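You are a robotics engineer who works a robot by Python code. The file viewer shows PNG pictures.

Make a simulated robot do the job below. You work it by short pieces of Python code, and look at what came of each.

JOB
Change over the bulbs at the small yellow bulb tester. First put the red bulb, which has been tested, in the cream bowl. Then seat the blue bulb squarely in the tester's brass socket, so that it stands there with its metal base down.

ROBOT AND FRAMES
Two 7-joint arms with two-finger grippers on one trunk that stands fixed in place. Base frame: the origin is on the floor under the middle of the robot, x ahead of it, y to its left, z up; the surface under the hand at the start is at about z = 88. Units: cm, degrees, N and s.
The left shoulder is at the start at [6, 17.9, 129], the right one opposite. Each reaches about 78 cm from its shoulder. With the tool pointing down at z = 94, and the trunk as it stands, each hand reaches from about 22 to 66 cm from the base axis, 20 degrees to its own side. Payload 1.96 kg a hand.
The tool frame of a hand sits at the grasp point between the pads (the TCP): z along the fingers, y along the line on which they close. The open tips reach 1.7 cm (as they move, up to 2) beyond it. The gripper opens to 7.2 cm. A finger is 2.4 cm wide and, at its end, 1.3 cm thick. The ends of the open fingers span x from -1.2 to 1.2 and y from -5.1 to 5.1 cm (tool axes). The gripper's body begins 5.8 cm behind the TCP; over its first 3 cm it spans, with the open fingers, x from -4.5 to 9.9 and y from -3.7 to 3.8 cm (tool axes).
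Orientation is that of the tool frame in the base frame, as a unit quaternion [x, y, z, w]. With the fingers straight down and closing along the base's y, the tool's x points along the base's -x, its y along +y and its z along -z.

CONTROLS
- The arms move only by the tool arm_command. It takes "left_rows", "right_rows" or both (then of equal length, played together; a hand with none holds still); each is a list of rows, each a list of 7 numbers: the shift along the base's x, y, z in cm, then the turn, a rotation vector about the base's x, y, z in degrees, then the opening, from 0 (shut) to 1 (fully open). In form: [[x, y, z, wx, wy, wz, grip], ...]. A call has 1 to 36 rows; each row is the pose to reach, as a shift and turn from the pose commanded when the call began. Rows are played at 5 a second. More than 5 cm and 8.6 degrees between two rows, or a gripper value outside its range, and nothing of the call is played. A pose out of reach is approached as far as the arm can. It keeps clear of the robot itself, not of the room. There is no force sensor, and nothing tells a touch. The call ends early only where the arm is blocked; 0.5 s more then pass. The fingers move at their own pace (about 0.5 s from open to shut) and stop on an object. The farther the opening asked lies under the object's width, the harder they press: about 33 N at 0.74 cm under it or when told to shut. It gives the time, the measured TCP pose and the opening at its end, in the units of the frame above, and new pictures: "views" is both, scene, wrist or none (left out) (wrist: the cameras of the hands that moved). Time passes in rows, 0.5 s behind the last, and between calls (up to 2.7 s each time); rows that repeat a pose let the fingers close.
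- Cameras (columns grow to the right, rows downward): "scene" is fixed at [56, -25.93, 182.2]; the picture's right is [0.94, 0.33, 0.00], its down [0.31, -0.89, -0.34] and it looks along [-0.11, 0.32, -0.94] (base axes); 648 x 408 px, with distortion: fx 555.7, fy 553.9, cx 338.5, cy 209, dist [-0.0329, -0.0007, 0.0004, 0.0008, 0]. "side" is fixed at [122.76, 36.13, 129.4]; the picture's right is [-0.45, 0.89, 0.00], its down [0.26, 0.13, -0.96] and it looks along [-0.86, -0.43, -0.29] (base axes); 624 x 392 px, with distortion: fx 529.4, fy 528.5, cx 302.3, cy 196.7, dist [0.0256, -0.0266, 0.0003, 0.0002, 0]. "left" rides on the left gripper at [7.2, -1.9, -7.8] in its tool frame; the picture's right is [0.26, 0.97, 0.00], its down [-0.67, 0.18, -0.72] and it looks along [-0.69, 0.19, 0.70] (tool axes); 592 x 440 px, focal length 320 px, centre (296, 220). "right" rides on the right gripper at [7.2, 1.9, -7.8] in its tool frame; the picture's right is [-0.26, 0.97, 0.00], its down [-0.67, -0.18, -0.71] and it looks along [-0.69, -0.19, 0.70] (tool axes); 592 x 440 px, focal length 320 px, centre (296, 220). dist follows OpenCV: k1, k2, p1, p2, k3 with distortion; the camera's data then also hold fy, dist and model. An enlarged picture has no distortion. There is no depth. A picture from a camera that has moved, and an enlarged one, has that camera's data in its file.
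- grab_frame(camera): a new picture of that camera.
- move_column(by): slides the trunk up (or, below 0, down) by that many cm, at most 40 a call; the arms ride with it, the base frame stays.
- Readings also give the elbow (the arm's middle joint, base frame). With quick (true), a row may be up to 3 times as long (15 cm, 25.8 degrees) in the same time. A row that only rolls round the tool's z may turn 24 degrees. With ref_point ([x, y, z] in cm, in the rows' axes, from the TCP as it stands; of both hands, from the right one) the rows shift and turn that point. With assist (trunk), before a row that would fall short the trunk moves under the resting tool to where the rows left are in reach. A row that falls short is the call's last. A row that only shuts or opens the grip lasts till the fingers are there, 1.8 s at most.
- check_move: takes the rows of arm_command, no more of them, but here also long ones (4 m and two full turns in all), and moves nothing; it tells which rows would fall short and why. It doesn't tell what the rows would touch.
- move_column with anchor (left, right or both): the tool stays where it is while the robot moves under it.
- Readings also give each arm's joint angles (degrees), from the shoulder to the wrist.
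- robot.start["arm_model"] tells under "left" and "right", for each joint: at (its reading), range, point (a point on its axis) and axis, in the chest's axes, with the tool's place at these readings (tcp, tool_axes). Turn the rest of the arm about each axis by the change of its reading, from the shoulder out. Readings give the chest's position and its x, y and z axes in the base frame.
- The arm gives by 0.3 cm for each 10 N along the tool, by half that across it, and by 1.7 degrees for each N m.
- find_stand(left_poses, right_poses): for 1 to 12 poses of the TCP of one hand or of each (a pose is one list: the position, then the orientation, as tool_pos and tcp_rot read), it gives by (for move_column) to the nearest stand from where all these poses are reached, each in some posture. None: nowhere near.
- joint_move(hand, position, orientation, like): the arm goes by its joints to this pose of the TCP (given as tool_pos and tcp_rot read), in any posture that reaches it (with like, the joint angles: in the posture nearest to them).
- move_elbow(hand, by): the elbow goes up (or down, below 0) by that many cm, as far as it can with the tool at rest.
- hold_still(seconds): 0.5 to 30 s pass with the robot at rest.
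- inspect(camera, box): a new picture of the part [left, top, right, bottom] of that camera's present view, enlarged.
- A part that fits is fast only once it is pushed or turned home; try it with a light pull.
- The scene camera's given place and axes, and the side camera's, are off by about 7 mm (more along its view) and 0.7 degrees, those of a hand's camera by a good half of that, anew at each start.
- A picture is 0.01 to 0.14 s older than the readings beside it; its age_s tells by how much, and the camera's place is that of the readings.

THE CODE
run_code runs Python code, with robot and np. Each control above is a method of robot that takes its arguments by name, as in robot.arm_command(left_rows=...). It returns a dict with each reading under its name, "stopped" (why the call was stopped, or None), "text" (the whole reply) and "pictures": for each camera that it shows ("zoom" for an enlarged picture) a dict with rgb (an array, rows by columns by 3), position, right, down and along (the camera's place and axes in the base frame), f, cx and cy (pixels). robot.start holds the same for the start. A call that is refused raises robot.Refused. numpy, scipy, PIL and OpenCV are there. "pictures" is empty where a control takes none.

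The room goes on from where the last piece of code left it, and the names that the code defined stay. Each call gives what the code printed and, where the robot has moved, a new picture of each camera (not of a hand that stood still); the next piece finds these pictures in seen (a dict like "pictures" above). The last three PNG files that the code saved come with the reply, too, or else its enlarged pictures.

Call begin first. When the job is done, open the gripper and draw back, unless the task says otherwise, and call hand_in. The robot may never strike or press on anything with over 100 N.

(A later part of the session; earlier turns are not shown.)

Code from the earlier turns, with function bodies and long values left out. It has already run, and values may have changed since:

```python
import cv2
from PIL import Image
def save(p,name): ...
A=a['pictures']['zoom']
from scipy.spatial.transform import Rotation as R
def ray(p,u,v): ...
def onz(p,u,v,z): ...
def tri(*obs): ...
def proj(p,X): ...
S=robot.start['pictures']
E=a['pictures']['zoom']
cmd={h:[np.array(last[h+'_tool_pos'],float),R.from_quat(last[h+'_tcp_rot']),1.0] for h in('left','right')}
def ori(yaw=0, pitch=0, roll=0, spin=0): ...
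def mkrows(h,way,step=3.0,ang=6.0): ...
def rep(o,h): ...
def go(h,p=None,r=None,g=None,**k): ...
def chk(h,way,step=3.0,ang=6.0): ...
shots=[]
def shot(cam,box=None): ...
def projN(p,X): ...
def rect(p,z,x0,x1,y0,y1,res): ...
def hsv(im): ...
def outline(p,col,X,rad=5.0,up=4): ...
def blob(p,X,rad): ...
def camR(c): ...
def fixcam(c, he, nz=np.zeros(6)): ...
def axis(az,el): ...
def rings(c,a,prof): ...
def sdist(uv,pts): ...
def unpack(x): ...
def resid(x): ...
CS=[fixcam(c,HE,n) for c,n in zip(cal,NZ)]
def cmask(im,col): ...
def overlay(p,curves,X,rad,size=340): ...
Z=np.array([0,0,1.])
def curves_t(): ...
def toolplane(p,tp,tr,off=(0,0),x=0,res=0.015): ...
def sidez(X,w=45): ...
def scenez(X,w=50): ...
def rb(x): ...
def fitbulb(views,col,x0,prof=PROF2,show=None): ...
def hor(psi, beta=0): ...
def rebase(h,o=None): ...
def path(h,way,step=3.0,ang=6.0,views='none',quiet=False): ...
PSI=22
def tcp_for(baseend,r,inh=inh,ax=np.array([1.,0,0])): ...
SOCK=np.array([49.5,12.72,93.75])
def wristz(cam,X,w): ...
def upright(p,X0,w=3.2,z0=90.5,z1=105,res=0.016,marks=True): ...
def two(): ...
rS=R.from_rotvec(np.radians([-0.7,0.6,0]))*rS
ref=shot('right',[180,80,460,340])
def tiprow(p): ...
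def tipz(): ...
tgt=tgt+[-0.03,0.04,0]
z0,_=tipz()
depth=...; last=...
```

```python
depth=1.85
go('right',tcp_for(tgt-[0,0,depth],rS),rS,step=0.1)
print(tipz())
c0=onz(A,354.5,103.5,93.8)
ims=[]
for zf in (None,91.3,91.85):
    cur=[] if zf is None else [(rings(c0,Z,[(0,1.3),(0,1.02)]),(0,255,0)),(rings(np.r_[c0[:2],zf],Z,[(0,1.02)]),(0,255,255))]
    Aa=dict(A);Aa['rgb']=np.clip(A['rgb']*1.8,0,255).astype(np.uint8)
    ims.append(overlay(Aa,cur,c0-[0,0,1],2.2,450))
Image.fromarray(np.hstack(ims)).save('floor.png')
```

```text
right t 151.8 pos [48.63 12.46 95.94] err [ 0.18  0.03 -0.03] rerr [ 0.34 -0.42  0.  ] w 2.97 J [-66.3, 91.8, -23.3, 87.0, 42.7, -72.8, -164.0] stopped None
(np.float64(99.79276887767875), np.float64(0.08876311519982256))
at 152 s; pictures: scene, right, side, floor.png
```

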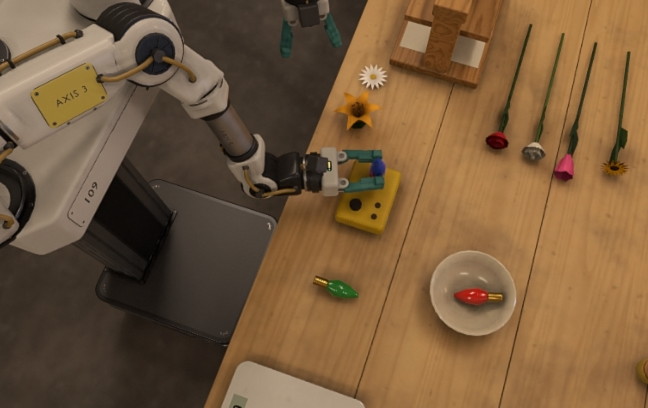

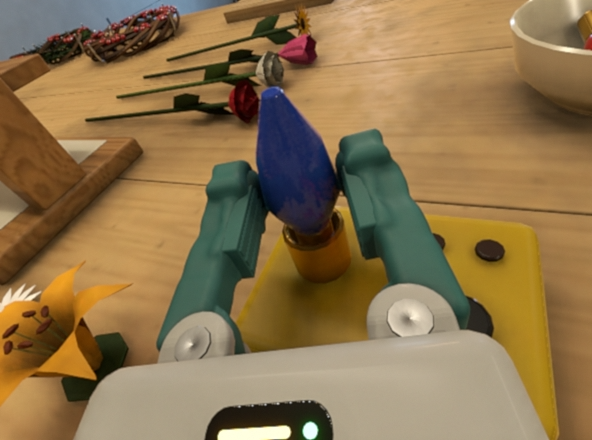

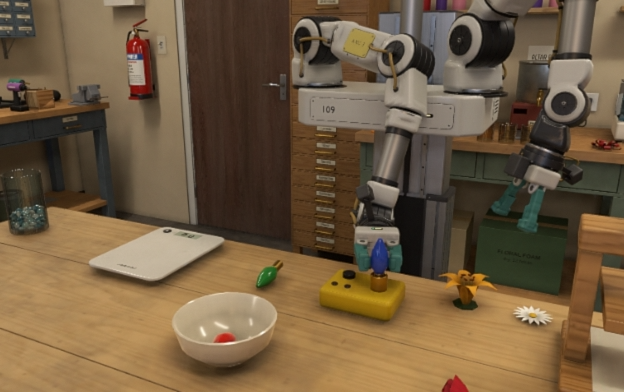

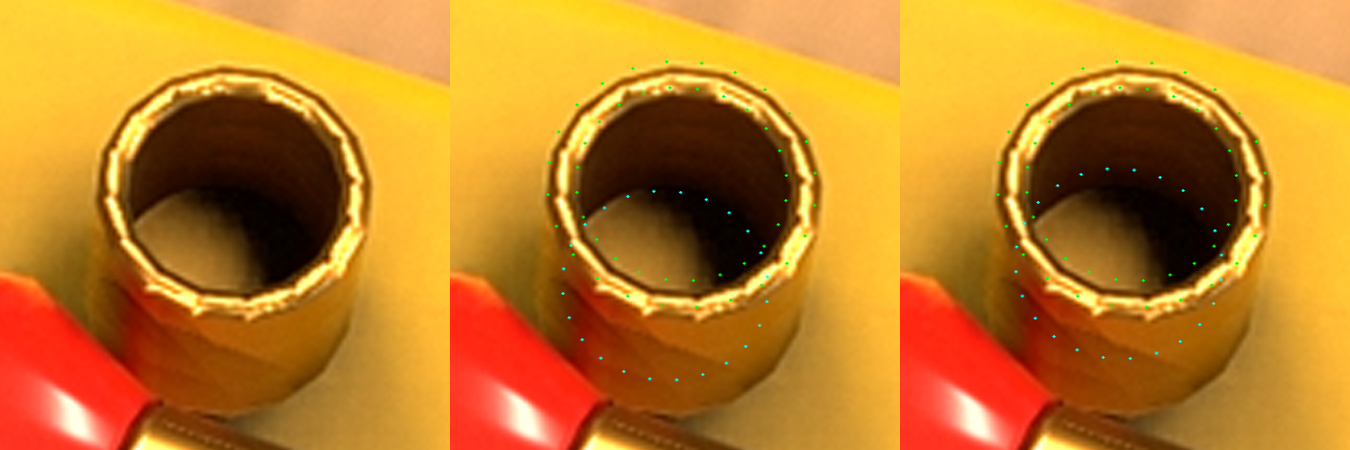

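```python
def topview(p,c,z=93.8,w=2.6,res=0.011,gain=2.2):
    # picture rectified onto the rim plane, turned so that the camera lies toward the bottom
    d=np.array(c)-p['position'];h=np.hypot(d[0],d[1]);tan=h/(p['position'][2]-z);d=np.array([d[0],d[1],0])/h;e=np.array([d[1],-d[0],0])
    us=np.arange(-1.8,1.8,res);vs=np.arange(1.8,-3.6,-res);V,U=np.meshgrid(vs,us,indexing='ij')
    P=np.array([c[0],c[1],z])+U[...,None]*e+V[...,None]*d
    uv=(projN(p,P)-0.5).astype(np.float32)
    im=cv2.remap(p['rgb'],uv[...,0],uv[...,1],cv2.INTER_CUBIC)
    im=(255*np.clip(im/255.*1.2,0,1)**0.6).astype(np.uint8)
    print('px per cm of depth',tan/res);return im
print(len(shots))
ims=[topview(A,onz(A,355.5,105.5,93.8)),topview(E,onz(E,375,230,93.8)),topview(CS[4],SOCK),topview(CS[5],SOCK)]
Image.fromarray(np.hstack(ims)).save('floor.png')
```

```text
81
px per cm of depth 40.376953469376964
px per cm of depth 54.71038293524006
px per cm of depth 62.030159997210006
px per cm of depth 57.865022945041574
at 152 s; pictures: floor.png
```

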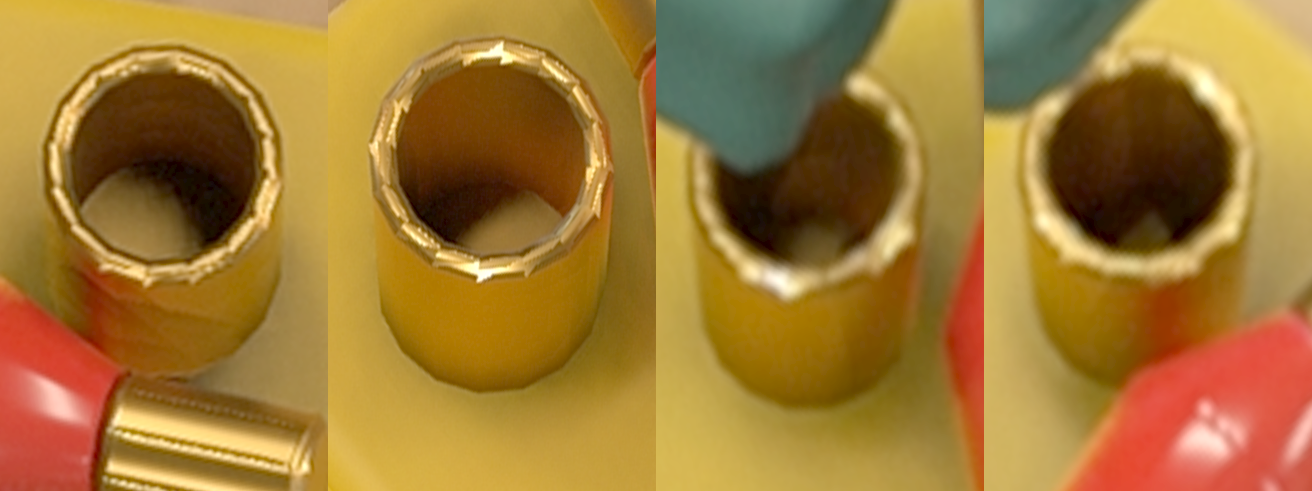

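```python
for depth in (1.4,1.7,1.9,2.1,2.25,2.35,2.0,1.8):
    rows,end=mkrows('right',[(tcp_for(tgt-[0,0,depth],rS),rS,None)],step=0.1)
    o=robot.arm_command(right_rows=rows,views='none');cmd['right']=end
    last=robot.hold_still(seconds=0.5)
    z,lat=tipz()
    print(round(depth,2),'tip',round(z,3),round(lat,2),last['right_tool_pos'],last['right_width'],tiprow(shot('right',[180,80,460,340]))[:2],o['stopped'])
    if o['stopped']: print(o['text']);break
ua,ub=two()
```

```text
1.4 tip 100.145 0.08 [48.56, 12.21, 96.31] 2.97 [216.53  16.68] None
1.7 tip 99.961 0.07 [48.58, 12.27, 96.29] 2.97 [216.3   16.64] stopped in row 3 (right hand): the arm was blocked (arm near the robot's body); the commanded pose is now the measured one
time: 154.7
left_tool_pos: [31.08, 30.23, 101.18]
left_tcp_rot: [0.47, 0.865, -0.083, 0.154]
left_width: 7.21
left_joint angles: [54.5, 37.2, 14.9, 133.6, 39.9, 17.1, -138.4]
left_elbow: [18.08, 32.93, 148.65]
right_tool_pos: [48.57, 12.27, 96.29]
right_tcp_rot: [0.697, 0.138, 0.69, -0.133]
right_width: 2.97
right_joint angles: [-67.4, 92.4, -24.4, 86.8, 43.7, -71.8, -163.3]
right_elbow: [17.77, 6.32, 125.31]
right joints allow a turn about the tool's z of: [360.0, 0.0]
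trunk travel left (down, up): [-83.9, 15.1]
chest position: [0.16, 0.14, 129.51]
chest axes: [[1.0, 0.0, -0.0013], [0.0, 1.0, -0.0016], [0.0013, 0.0016, 1.0]]
stopped in row 3 (right hand): the arm was blocked (arm near the robot's body); the commanded pose is now the measured one
right dir [-0.3   0.95  0.  ]
right dir [-0.69 -0.72  0.  ]
at 155 s; pictures: scene, right, side, up.png
```

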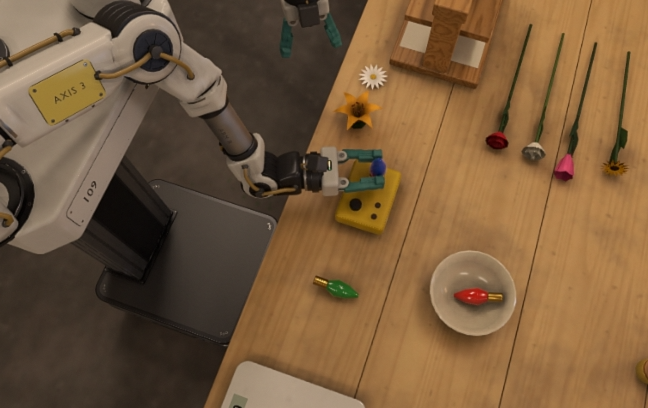

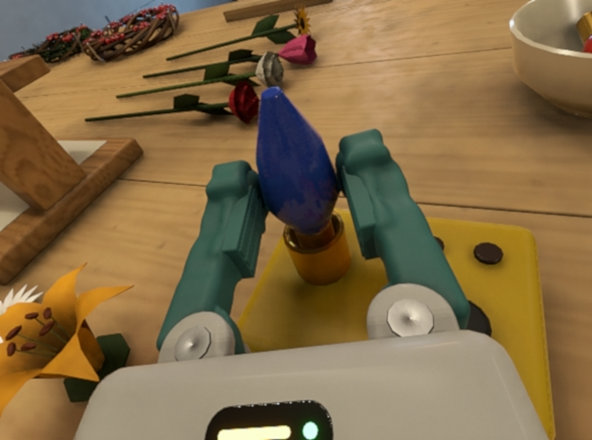

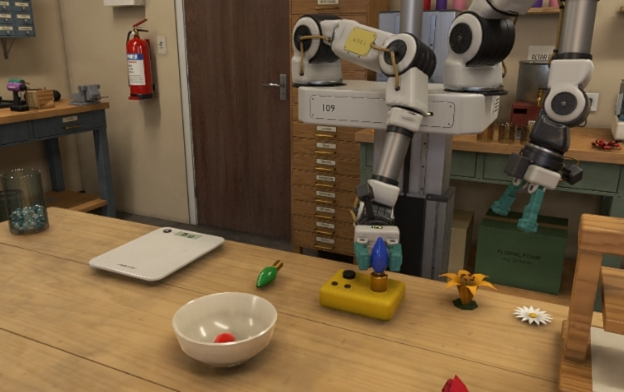

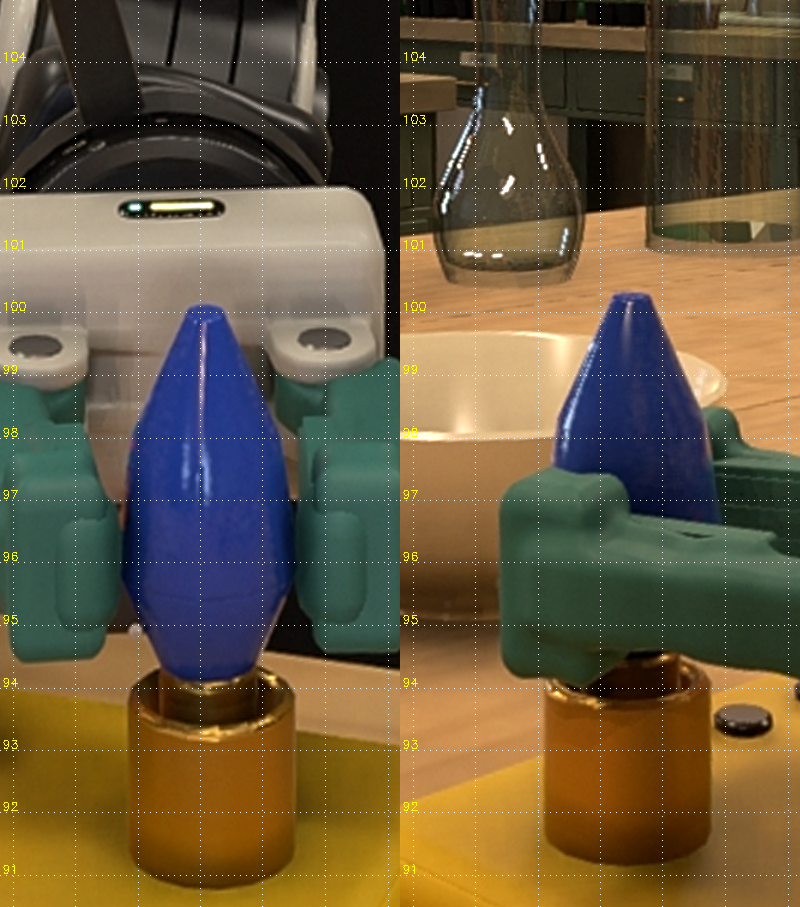

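```python
cmd['right'][0]=np.array(o['right_tool_pos']);cmd['right'][1]=R.from_quat(o['right_tcp_rot'])
print(np.degrees((cmd['right'][1]*rS.inv()).as_rotvec()),cmd['right'][0]-tcp_for(tgt-[0,0,1.55],rS))
go('right',cmd['right'][0]+[0,0,2.2],step=0.25)
go('right',cmd['right'][0]+[0,0,2.0],step=0.7)
o=robot.move_column(by=-11,anchor='both');last=o;rep(o,'right');print(o['text'])
chk('right',[(tcp_for(tgt-[0,0,3.5],rS),rS,None)],step=0.5)
ua,ub=two()
```

```text
[ 0.19 -0.12  0.11] [ 0.12 -0.16  0.02]
right t 157.3 pos [48.53 12.31 98.5 ] err [-0.04  0.04  0.01] rerr [-0.   -0.   -0.19] w 2.97 J [-68.6, 88.2, -25.2, 91.7, 42.7, -71.5, -162.2] stopped None
right t 158.4 pos [ 48.46  12.24 100.52] err [-0.11 -0.03  0.03] rerr [-0.1   0.06 -0.09] w 2.97 J [-69.6, 84.4, -26.2, 95.6, 41.7, -71.0, -161.5] stopped None
right t 160.6 pos [ 48.45  12.22 100.57] err [-0.12 -0.05  0.08] rerr [ 0.02 -0.08 -0.17] w 2.97 J [-74.7, 64.5, -32.4, 112.3, 35.1, -66.5, -160.8] stopped None
time: 160.6
left_tool_pos: [31.07, 30.19, 101.18]
left_tcp_rot: [0.47, 0.865, -0.083, 0.154]
left_width: 7.21
left_joint angles: [48.1, 12.2, 9.3, 137.9, 31.4, 36.3, -122.7]
left_elbow: [12.24, 24.11, 144.57]
right_tool_pos: [48.45, 12.22, 100.57]
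right_tcp_rot: [0.697, 0.137, 0.691, -0.132]
right_width: 2.97
right_joint angles: [-74.7, 64.5, -32.4, 112.3, 35.1, -66.5, -160.8]
right_elbow: [14.42, 6.44, 127.5]
trunk travel left (down, up): [-72.9, 26.1]
chest position: [0.05, 0.14, 118.56]
chest axes: [[1.0, 0.0, -0.0011], [0.0, 1.0, -0.0015], [0.0011, 0.0015, 1.0]]
every row is in reach
right dir [-0.3   0.95  0.  ]
right dir [-0.69 -0.72  0.  ]
at 161 s; pictures: scene, right, side, up.png
```

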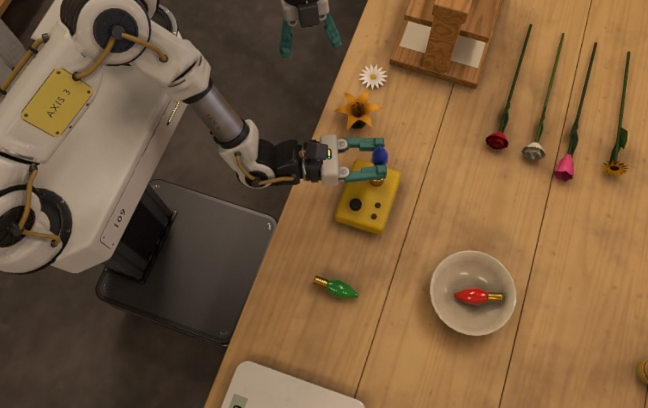

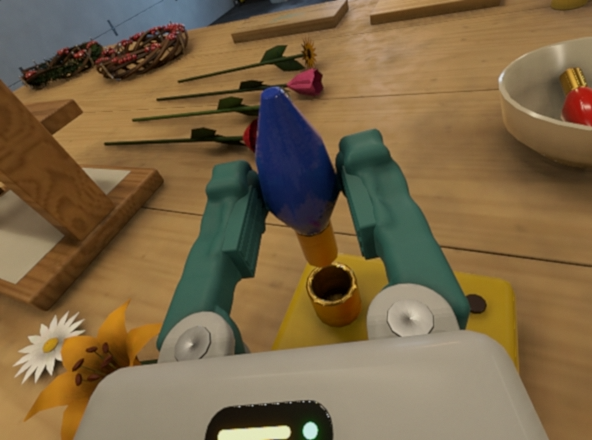

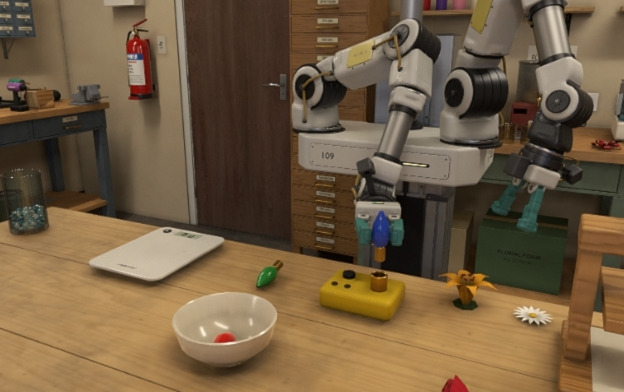

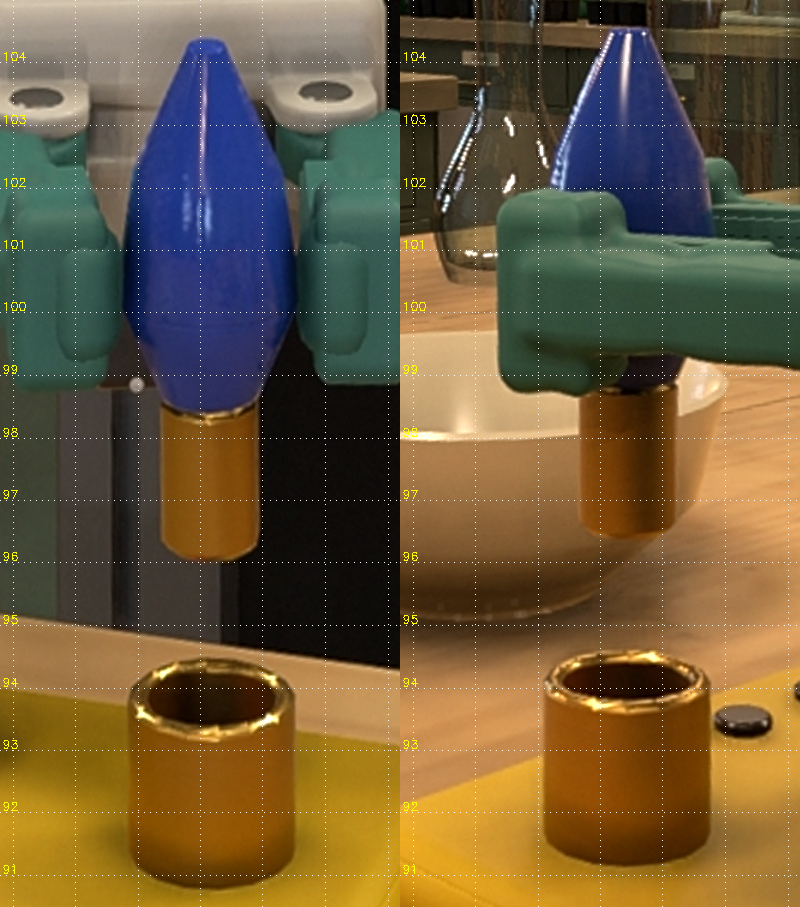

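```python
p0=cmd['right'][0].copy()+[0,0.02,0];zt0,_=tipz();print(zt0,p0)
def at(ztip): return p0+[0,0,ztip-zt0]
go('right',at(102.2),step=0.4)
print(tipz())
ua,ub=two();Image.open('up.png').save('up0.png')
go('right',at(100.2),step=0.2)
print(tipz())
for zt in (100.0,99.85,99.7,99.55,99.4,99.25,99.1):
    rows,end=mkrows('right',[(at(zt),None,None)],step=0.08)
    o=robot.arm_command(right_rows=rows,views='none');cmd['right']=end
    last=robot.hold_still(seconds=0.5)
    z,lat=tipz()
    print(zt,'tip',round(z,3),round(lat,2),last['right_tool_pos'],last['chest position'],last['right_width'],tiprow(shot('right',[180,80,460,340]))[:2],o['stopped'])
    if o['stopped']: print(o['text']);rebase('right',o);break
    if z-zt>0.38: break
ua,ub=two()
```

```text
103.20664938417272 [ 48.57  12.29 100.49]
right t 161.6 pos [48.46 12.41 99.5 ] err [-0.11  0.12  0.02] rerr [-0.02  0.08 -0.02] w 2.97 J [-77.2, 67.7, -34.6, 111.4, 37.0, -65.5, -158.3] stopped None
(np.float64(103.20080094063101), np.float64(0.11108476868111723))
right dir [-0.3   0.95  0.  ]
right dir [-0.69 -0.72  0.  ]
right t 164.0 pos [48.53 12.33 97.43] err [-0.04  0.04 -0.05] rerr [-0.02  0.08 -0.02] w 2.97 J [-76.1, 71.4, -33.2, 108.7, 38.4, -66.6, -158.1] stopped None
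(np.float64(101.16521731452215), np.float64(0.055100827154918965))
100.0 tip 100.925 0.13 [48.59, 12.4, 97.14] [0.11, 0.13, 118.49] 2.97 [216.06  17.4 ] None
right dir [-0.3   0.95  0.  ]
right dir [-0.69 -0.72  0.  ]
at 165 s; pictures: scene, right, side, up0.png, up.png
```

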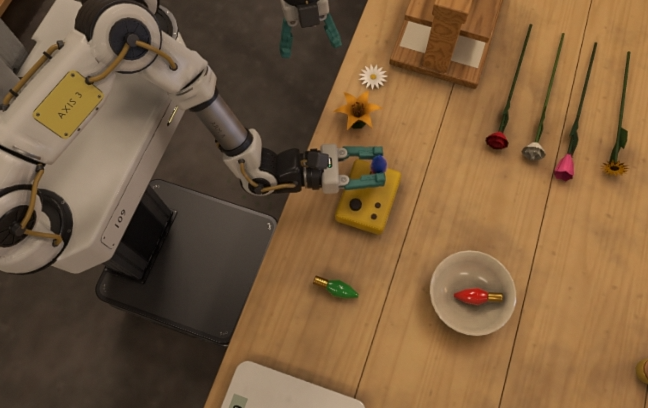

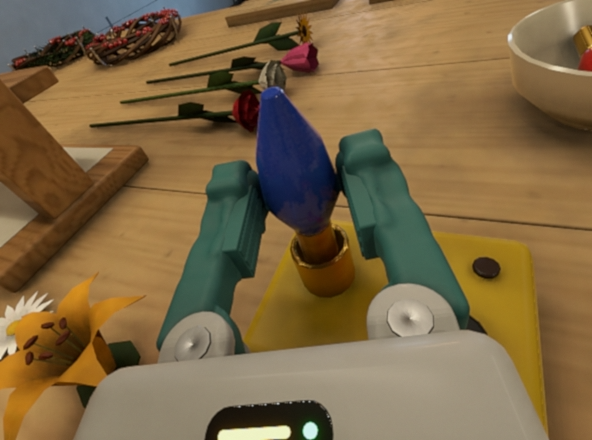

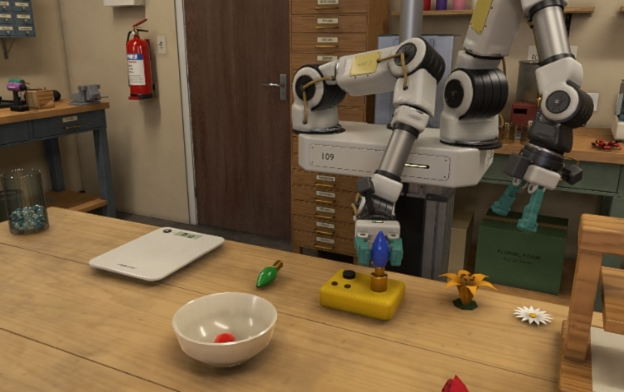

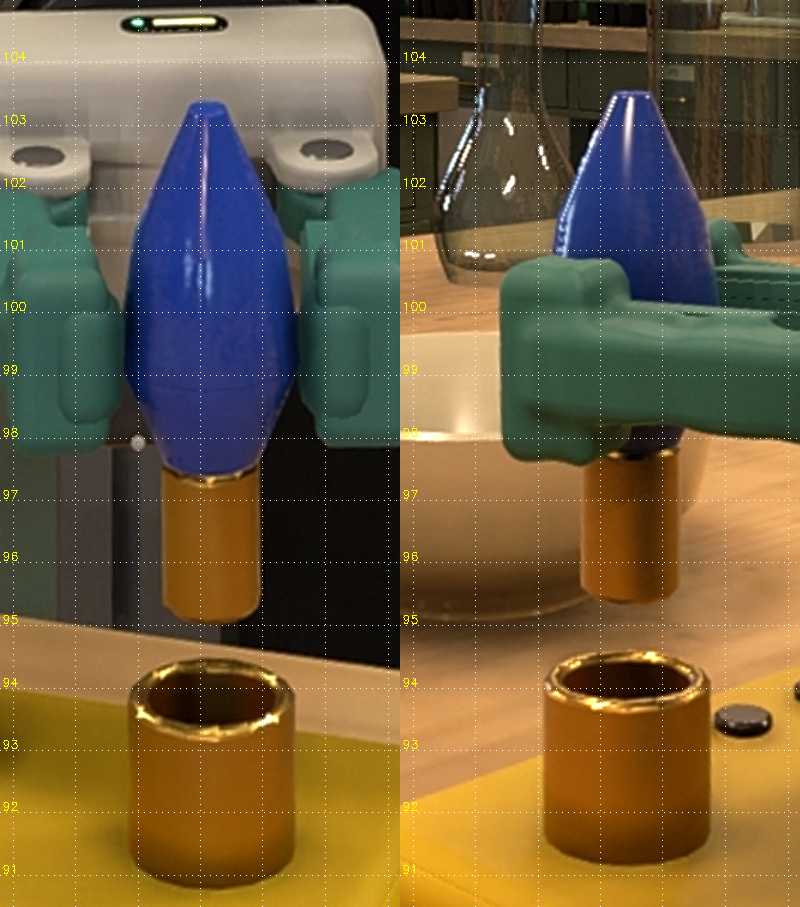

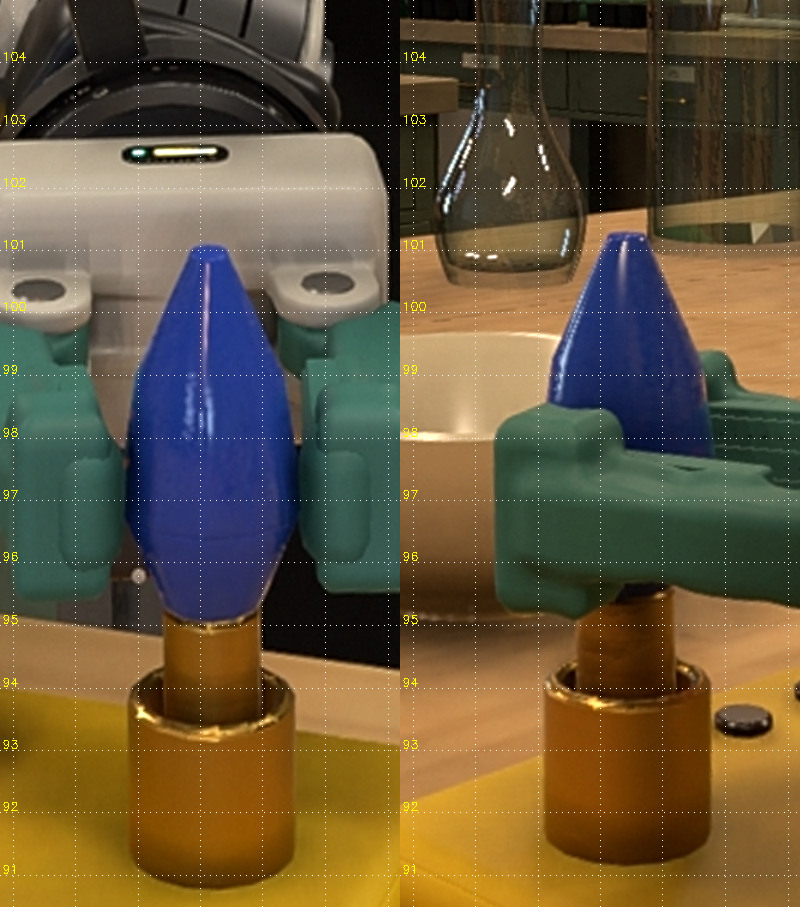

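```python
p0=cmd['right'][0].copy();zt0=100.94
go('right',at(100.2),step=0.15)
print(tipz())
for zt in (100.0,99.85,99.7,99.55,99.4,99.25,99.1):
    rows,end=mkrows('right',[(at(zt),None,None)],step=0.08)
    o=robot.arm_command(right_rows=rows,views='none');cmd['right']=end
    last=robot.hold_still(seconds=0.5)
    z,lat=tipz()
    print(zt,'tip',round(z,3),round(lat,2),last['right_tool_pos'],last['chest position'],last['right_width'],tiprow(shot('right',[180,80,460,340]))[:2],o['stopped'])
    if o['stopped']: print(o['text']);rebase('right',o);break
    if z-zt>0.38: break
ua,ub=two()
```

```text
right t 166.7 pos [48.47 12.36 96.58] err [-0.1   0.07  0.04] rerr [-0.08 -0.02 -0.11] w 2.97 J [-75.7, 73.1, -32.6, 107.3, 39.1, -66.9, -158.1] stopped None
(np.float64(100.26268285174898), np.float64(0.09161655061679828))
100.0 tip 100.045 0.1 [48.52, 12.36, 96.33] [0.11, 0.13, 118.49] 2.97 [216.5  16.6] None
99.85 tip 99.932 0.06 [48.46, 12.35, 96.26] [0.11, 0.13, 118.49] 2.97 [216.32  16.59] None
99.7 tip 99.768 0.06 [48.57, 12.34, 96.14] [0.08, 0.11, 118.49] 2.97 [216.26  16.57] None
99.55 tip 99.79 0.08 [48.54, 12.34, 96.13] [0.07, 0.1, 118.49] 2.97 [216.34  16.57] None
99.4 tip 99.793 0.09 [48.57, 12.28, 96.1] [0.05, 0.24, 118.42] 2.97 [216.29  16.52] None
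right dir [-0.3   0.95  0.  ]
right dir [-0.69 -0.72  0.  ]
at 172 s; pictures: scene, right, side, up.png
```

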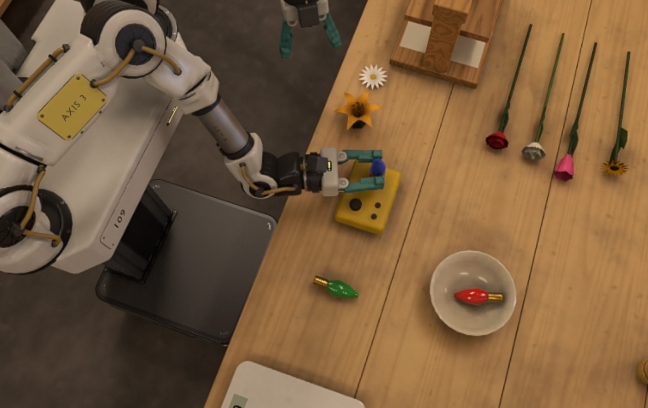

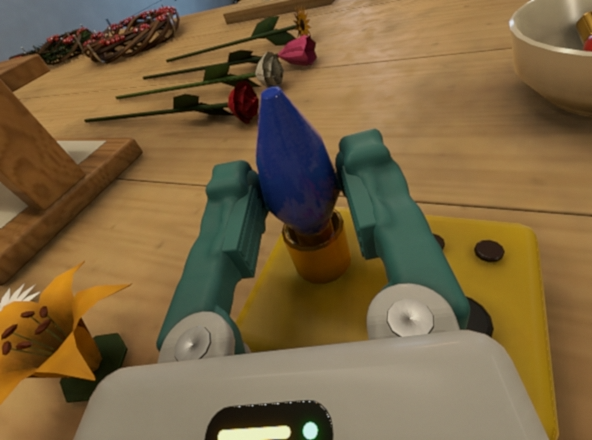

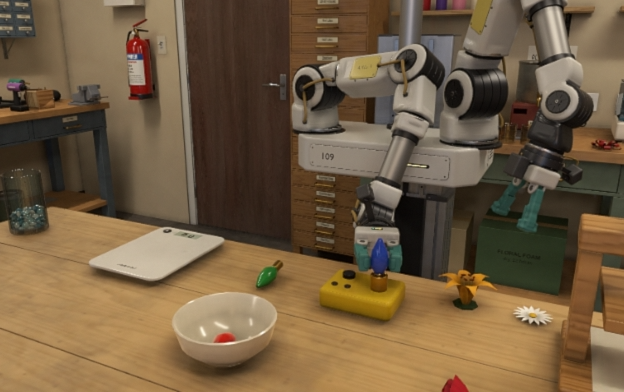

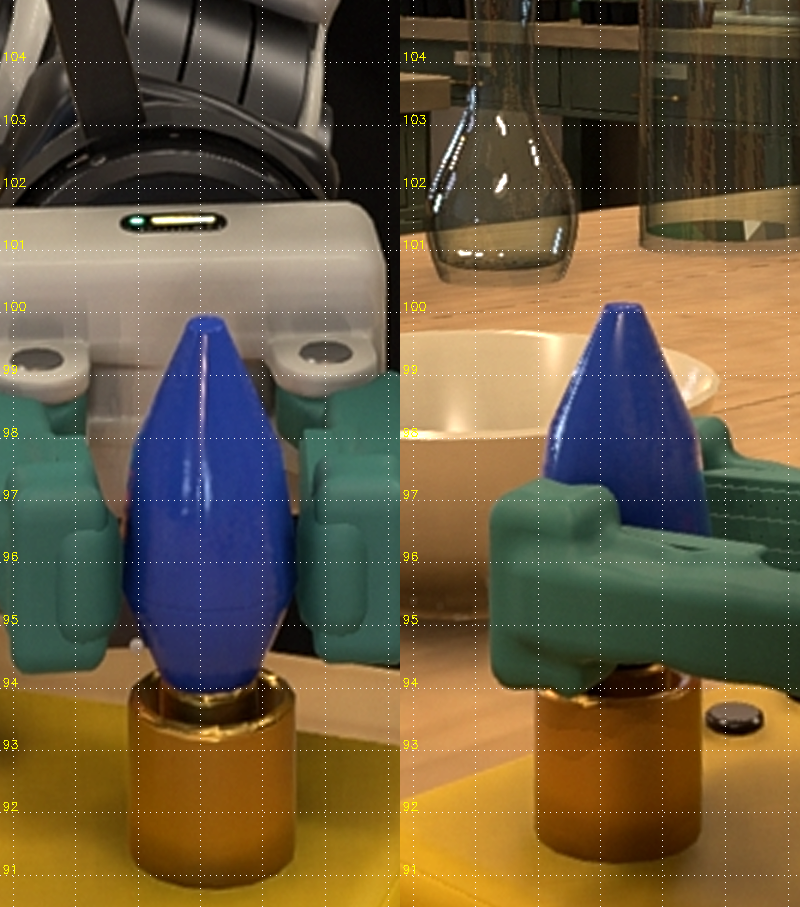

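```python
go('right',at(99.68),step=0.1)
path('right',[(None,None,g) for g in (0.34,0.38,0.41,0.44,0.47,0.50,0.54,0.58,0.62,0.66,0.66)])
last=robot.hold_still(seconds=1.5);rep(last,'right')
print(tipz())
ua,ub=two()
```

```text
right t 173.0 pos [48.59 12.28 96.11] err [ 0.02 -0.01  0.09] rerr [ 0.05 -0.24  0.14] w 2.97 J [-75.4, 74.2, -32.3, 106.4, 39.5, -67.3, -158.1] stopped None
right t 176.2 pos [48.45 12.51 95.89] err [-0.12  0.22 -0.13] rerr [-0.1   0.06 -0.09] w 4.74 J [-75.5, 74.1, -32.3, 106.5, 39.5, -67.1, -158.1] stopped None
right t 177.7 pos [48.46 12.51 95.89] err [-0.11  0.22 -0.13] rerr [-0.1   0.06 -0.09] w 4.74 J [-75.5, 74.1, -32.3, 106.5, 39.5, -67.1, -158.1] stopped None
(np.float64(99.77099996625716), np.float64(0.1128154218044728))
right dir [-0.3   0.95  0.  ]
right dir [-0.69 -0.72  0.  ]
at 178 s; pictures: scene, right, side, up.png
```

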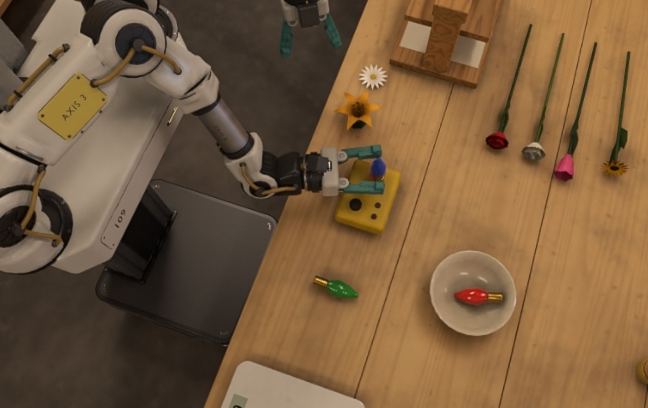

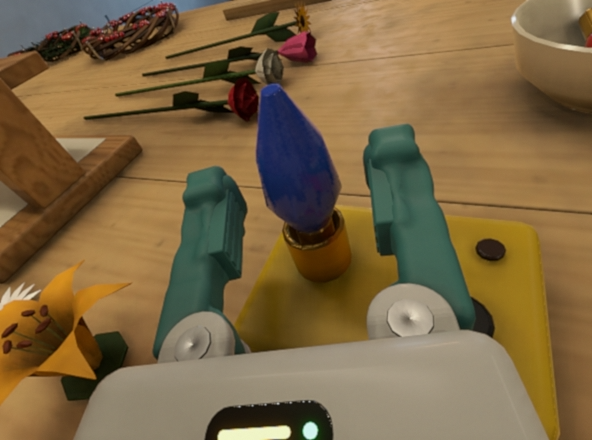

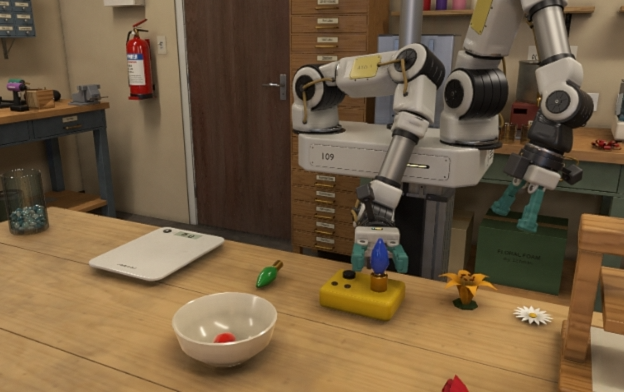

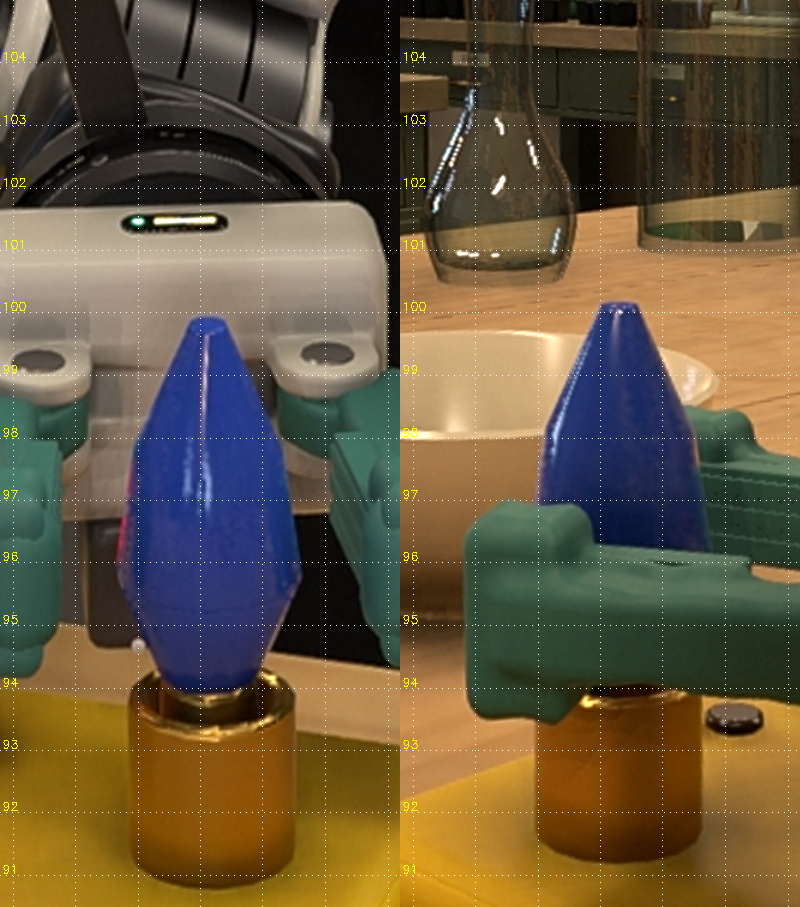

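```python
pc=cmd['right'][0].copy();back=-cmd['right'][1].apply([0,0,1]);back[2]=0
w1=[(pc+[0,0,2.5],None,0.75),(pc+2.5*back+[0,0,6],None,0.85),(pc+3*back+[0,0,10],None,1.0)]
w2=[([46,-4,110],hor(PSI,25),1.0)]
chk('right',w1+w2,step=2,ang=6)
path('right',w1,step=0.8)
path('right',w2,step=2,ang=4)
last=robot.hold_still(seconds=3)
print(tipz())
ua,ub=two()
fin=shot('scene');fs=shot('side')
Image.fromarray(np.vstack([np.hstack([S['scene']['rgb'][:,280:],fin['rgb'][:,280:]]),np.hstack([S['scene']['rgb'][:0,280:],fin['rgb'][:0,280:]])])).save('cmp.png')
z=scenez([56,2,91],w=120);Image.fromarray(z['rgb']).save('z.png')
```

```text
every row is in reach
right t 181.3 pos [ 45.78  11.19 106.04] err [-0.01  0.03  0.02] rerr [0.24 0.05 0.08] w 6.95 J [-86.4, 54.8, -42.0, 124.7, 33.8, -62.9, -157.5] stopped None
right t 183.6 pos [ 45.94  -4.11 110.02] err [-0.06 -0.11  0.02] rerr [-0.14 -0.08 -0.09] w 6.95 J [-79.4, 21.1, -63.6, 143.5, -17.7, -42.0, -151.2] stopped None
(np.float64(99.79829811068332), np.float64(0.11160494953616161))
right dir [-0.3   0.95  0.  ]
right dir [-0.69 -0.72  0.  ]
at 187 s; pictures: scene, right, side, up.png, cmp.png, z.png
```

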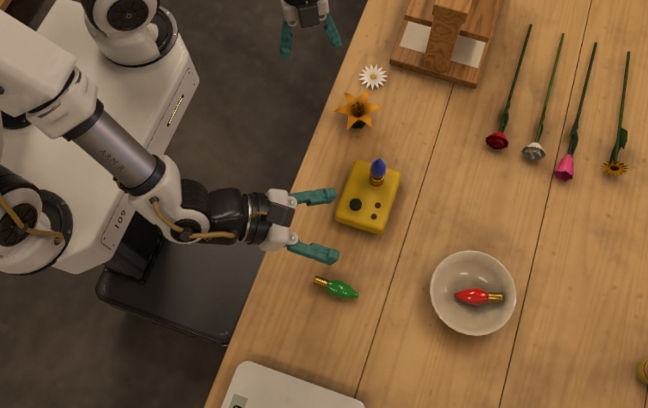

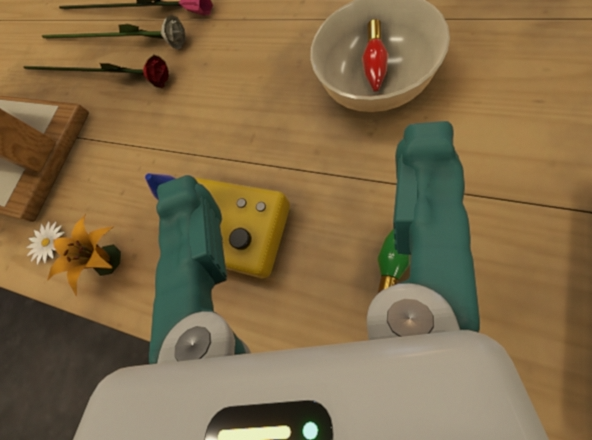

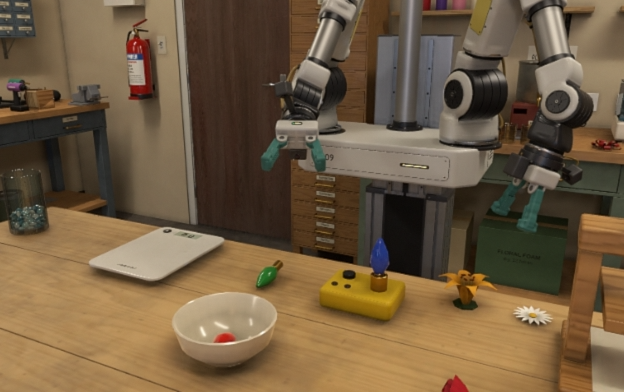

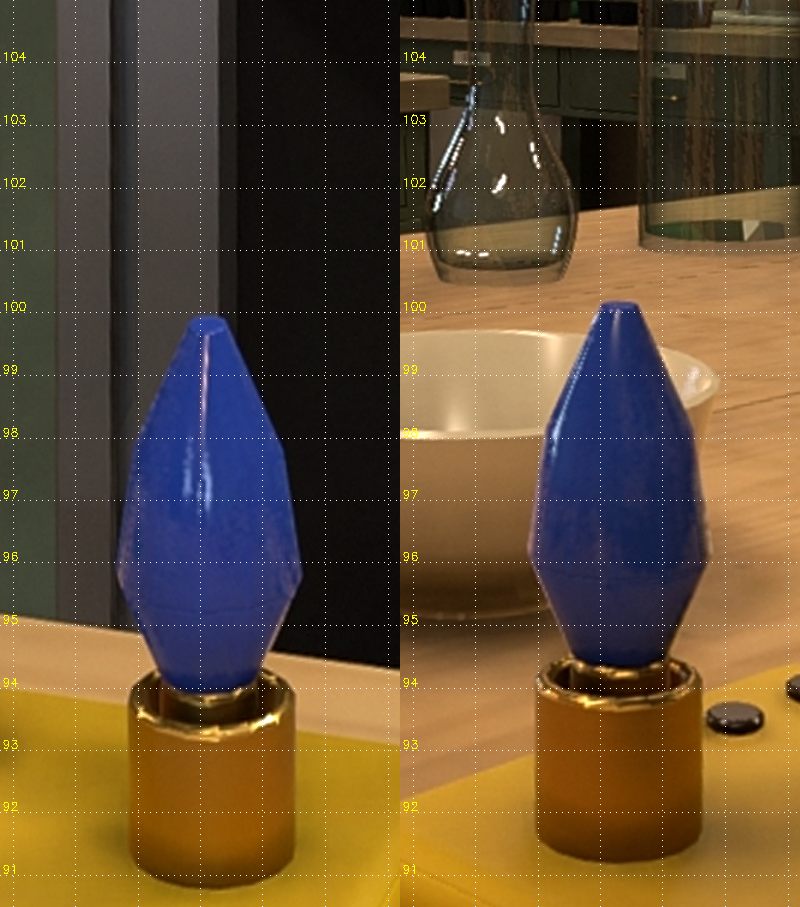

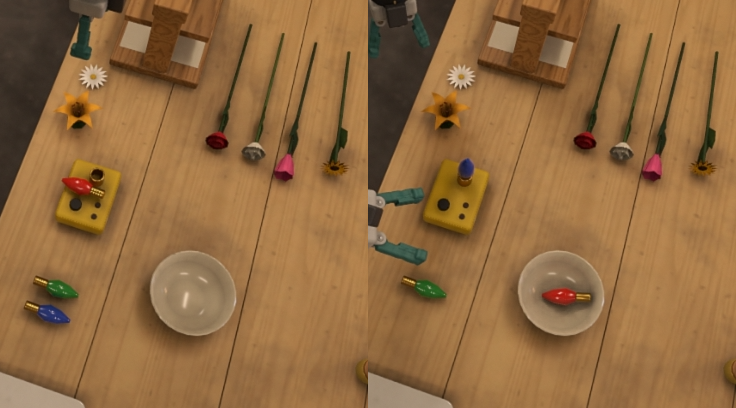

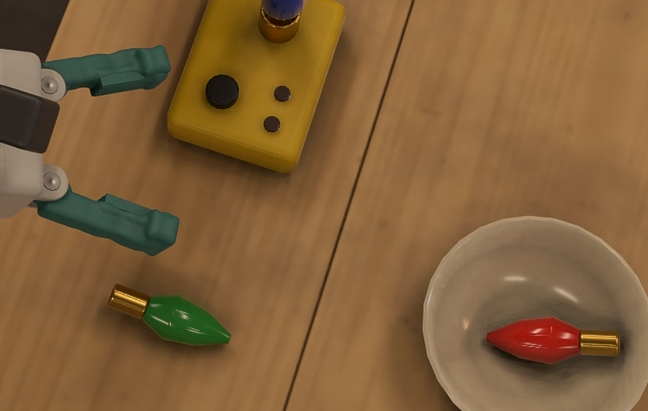

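Request:
hand_in()

```text
Handed in.
```

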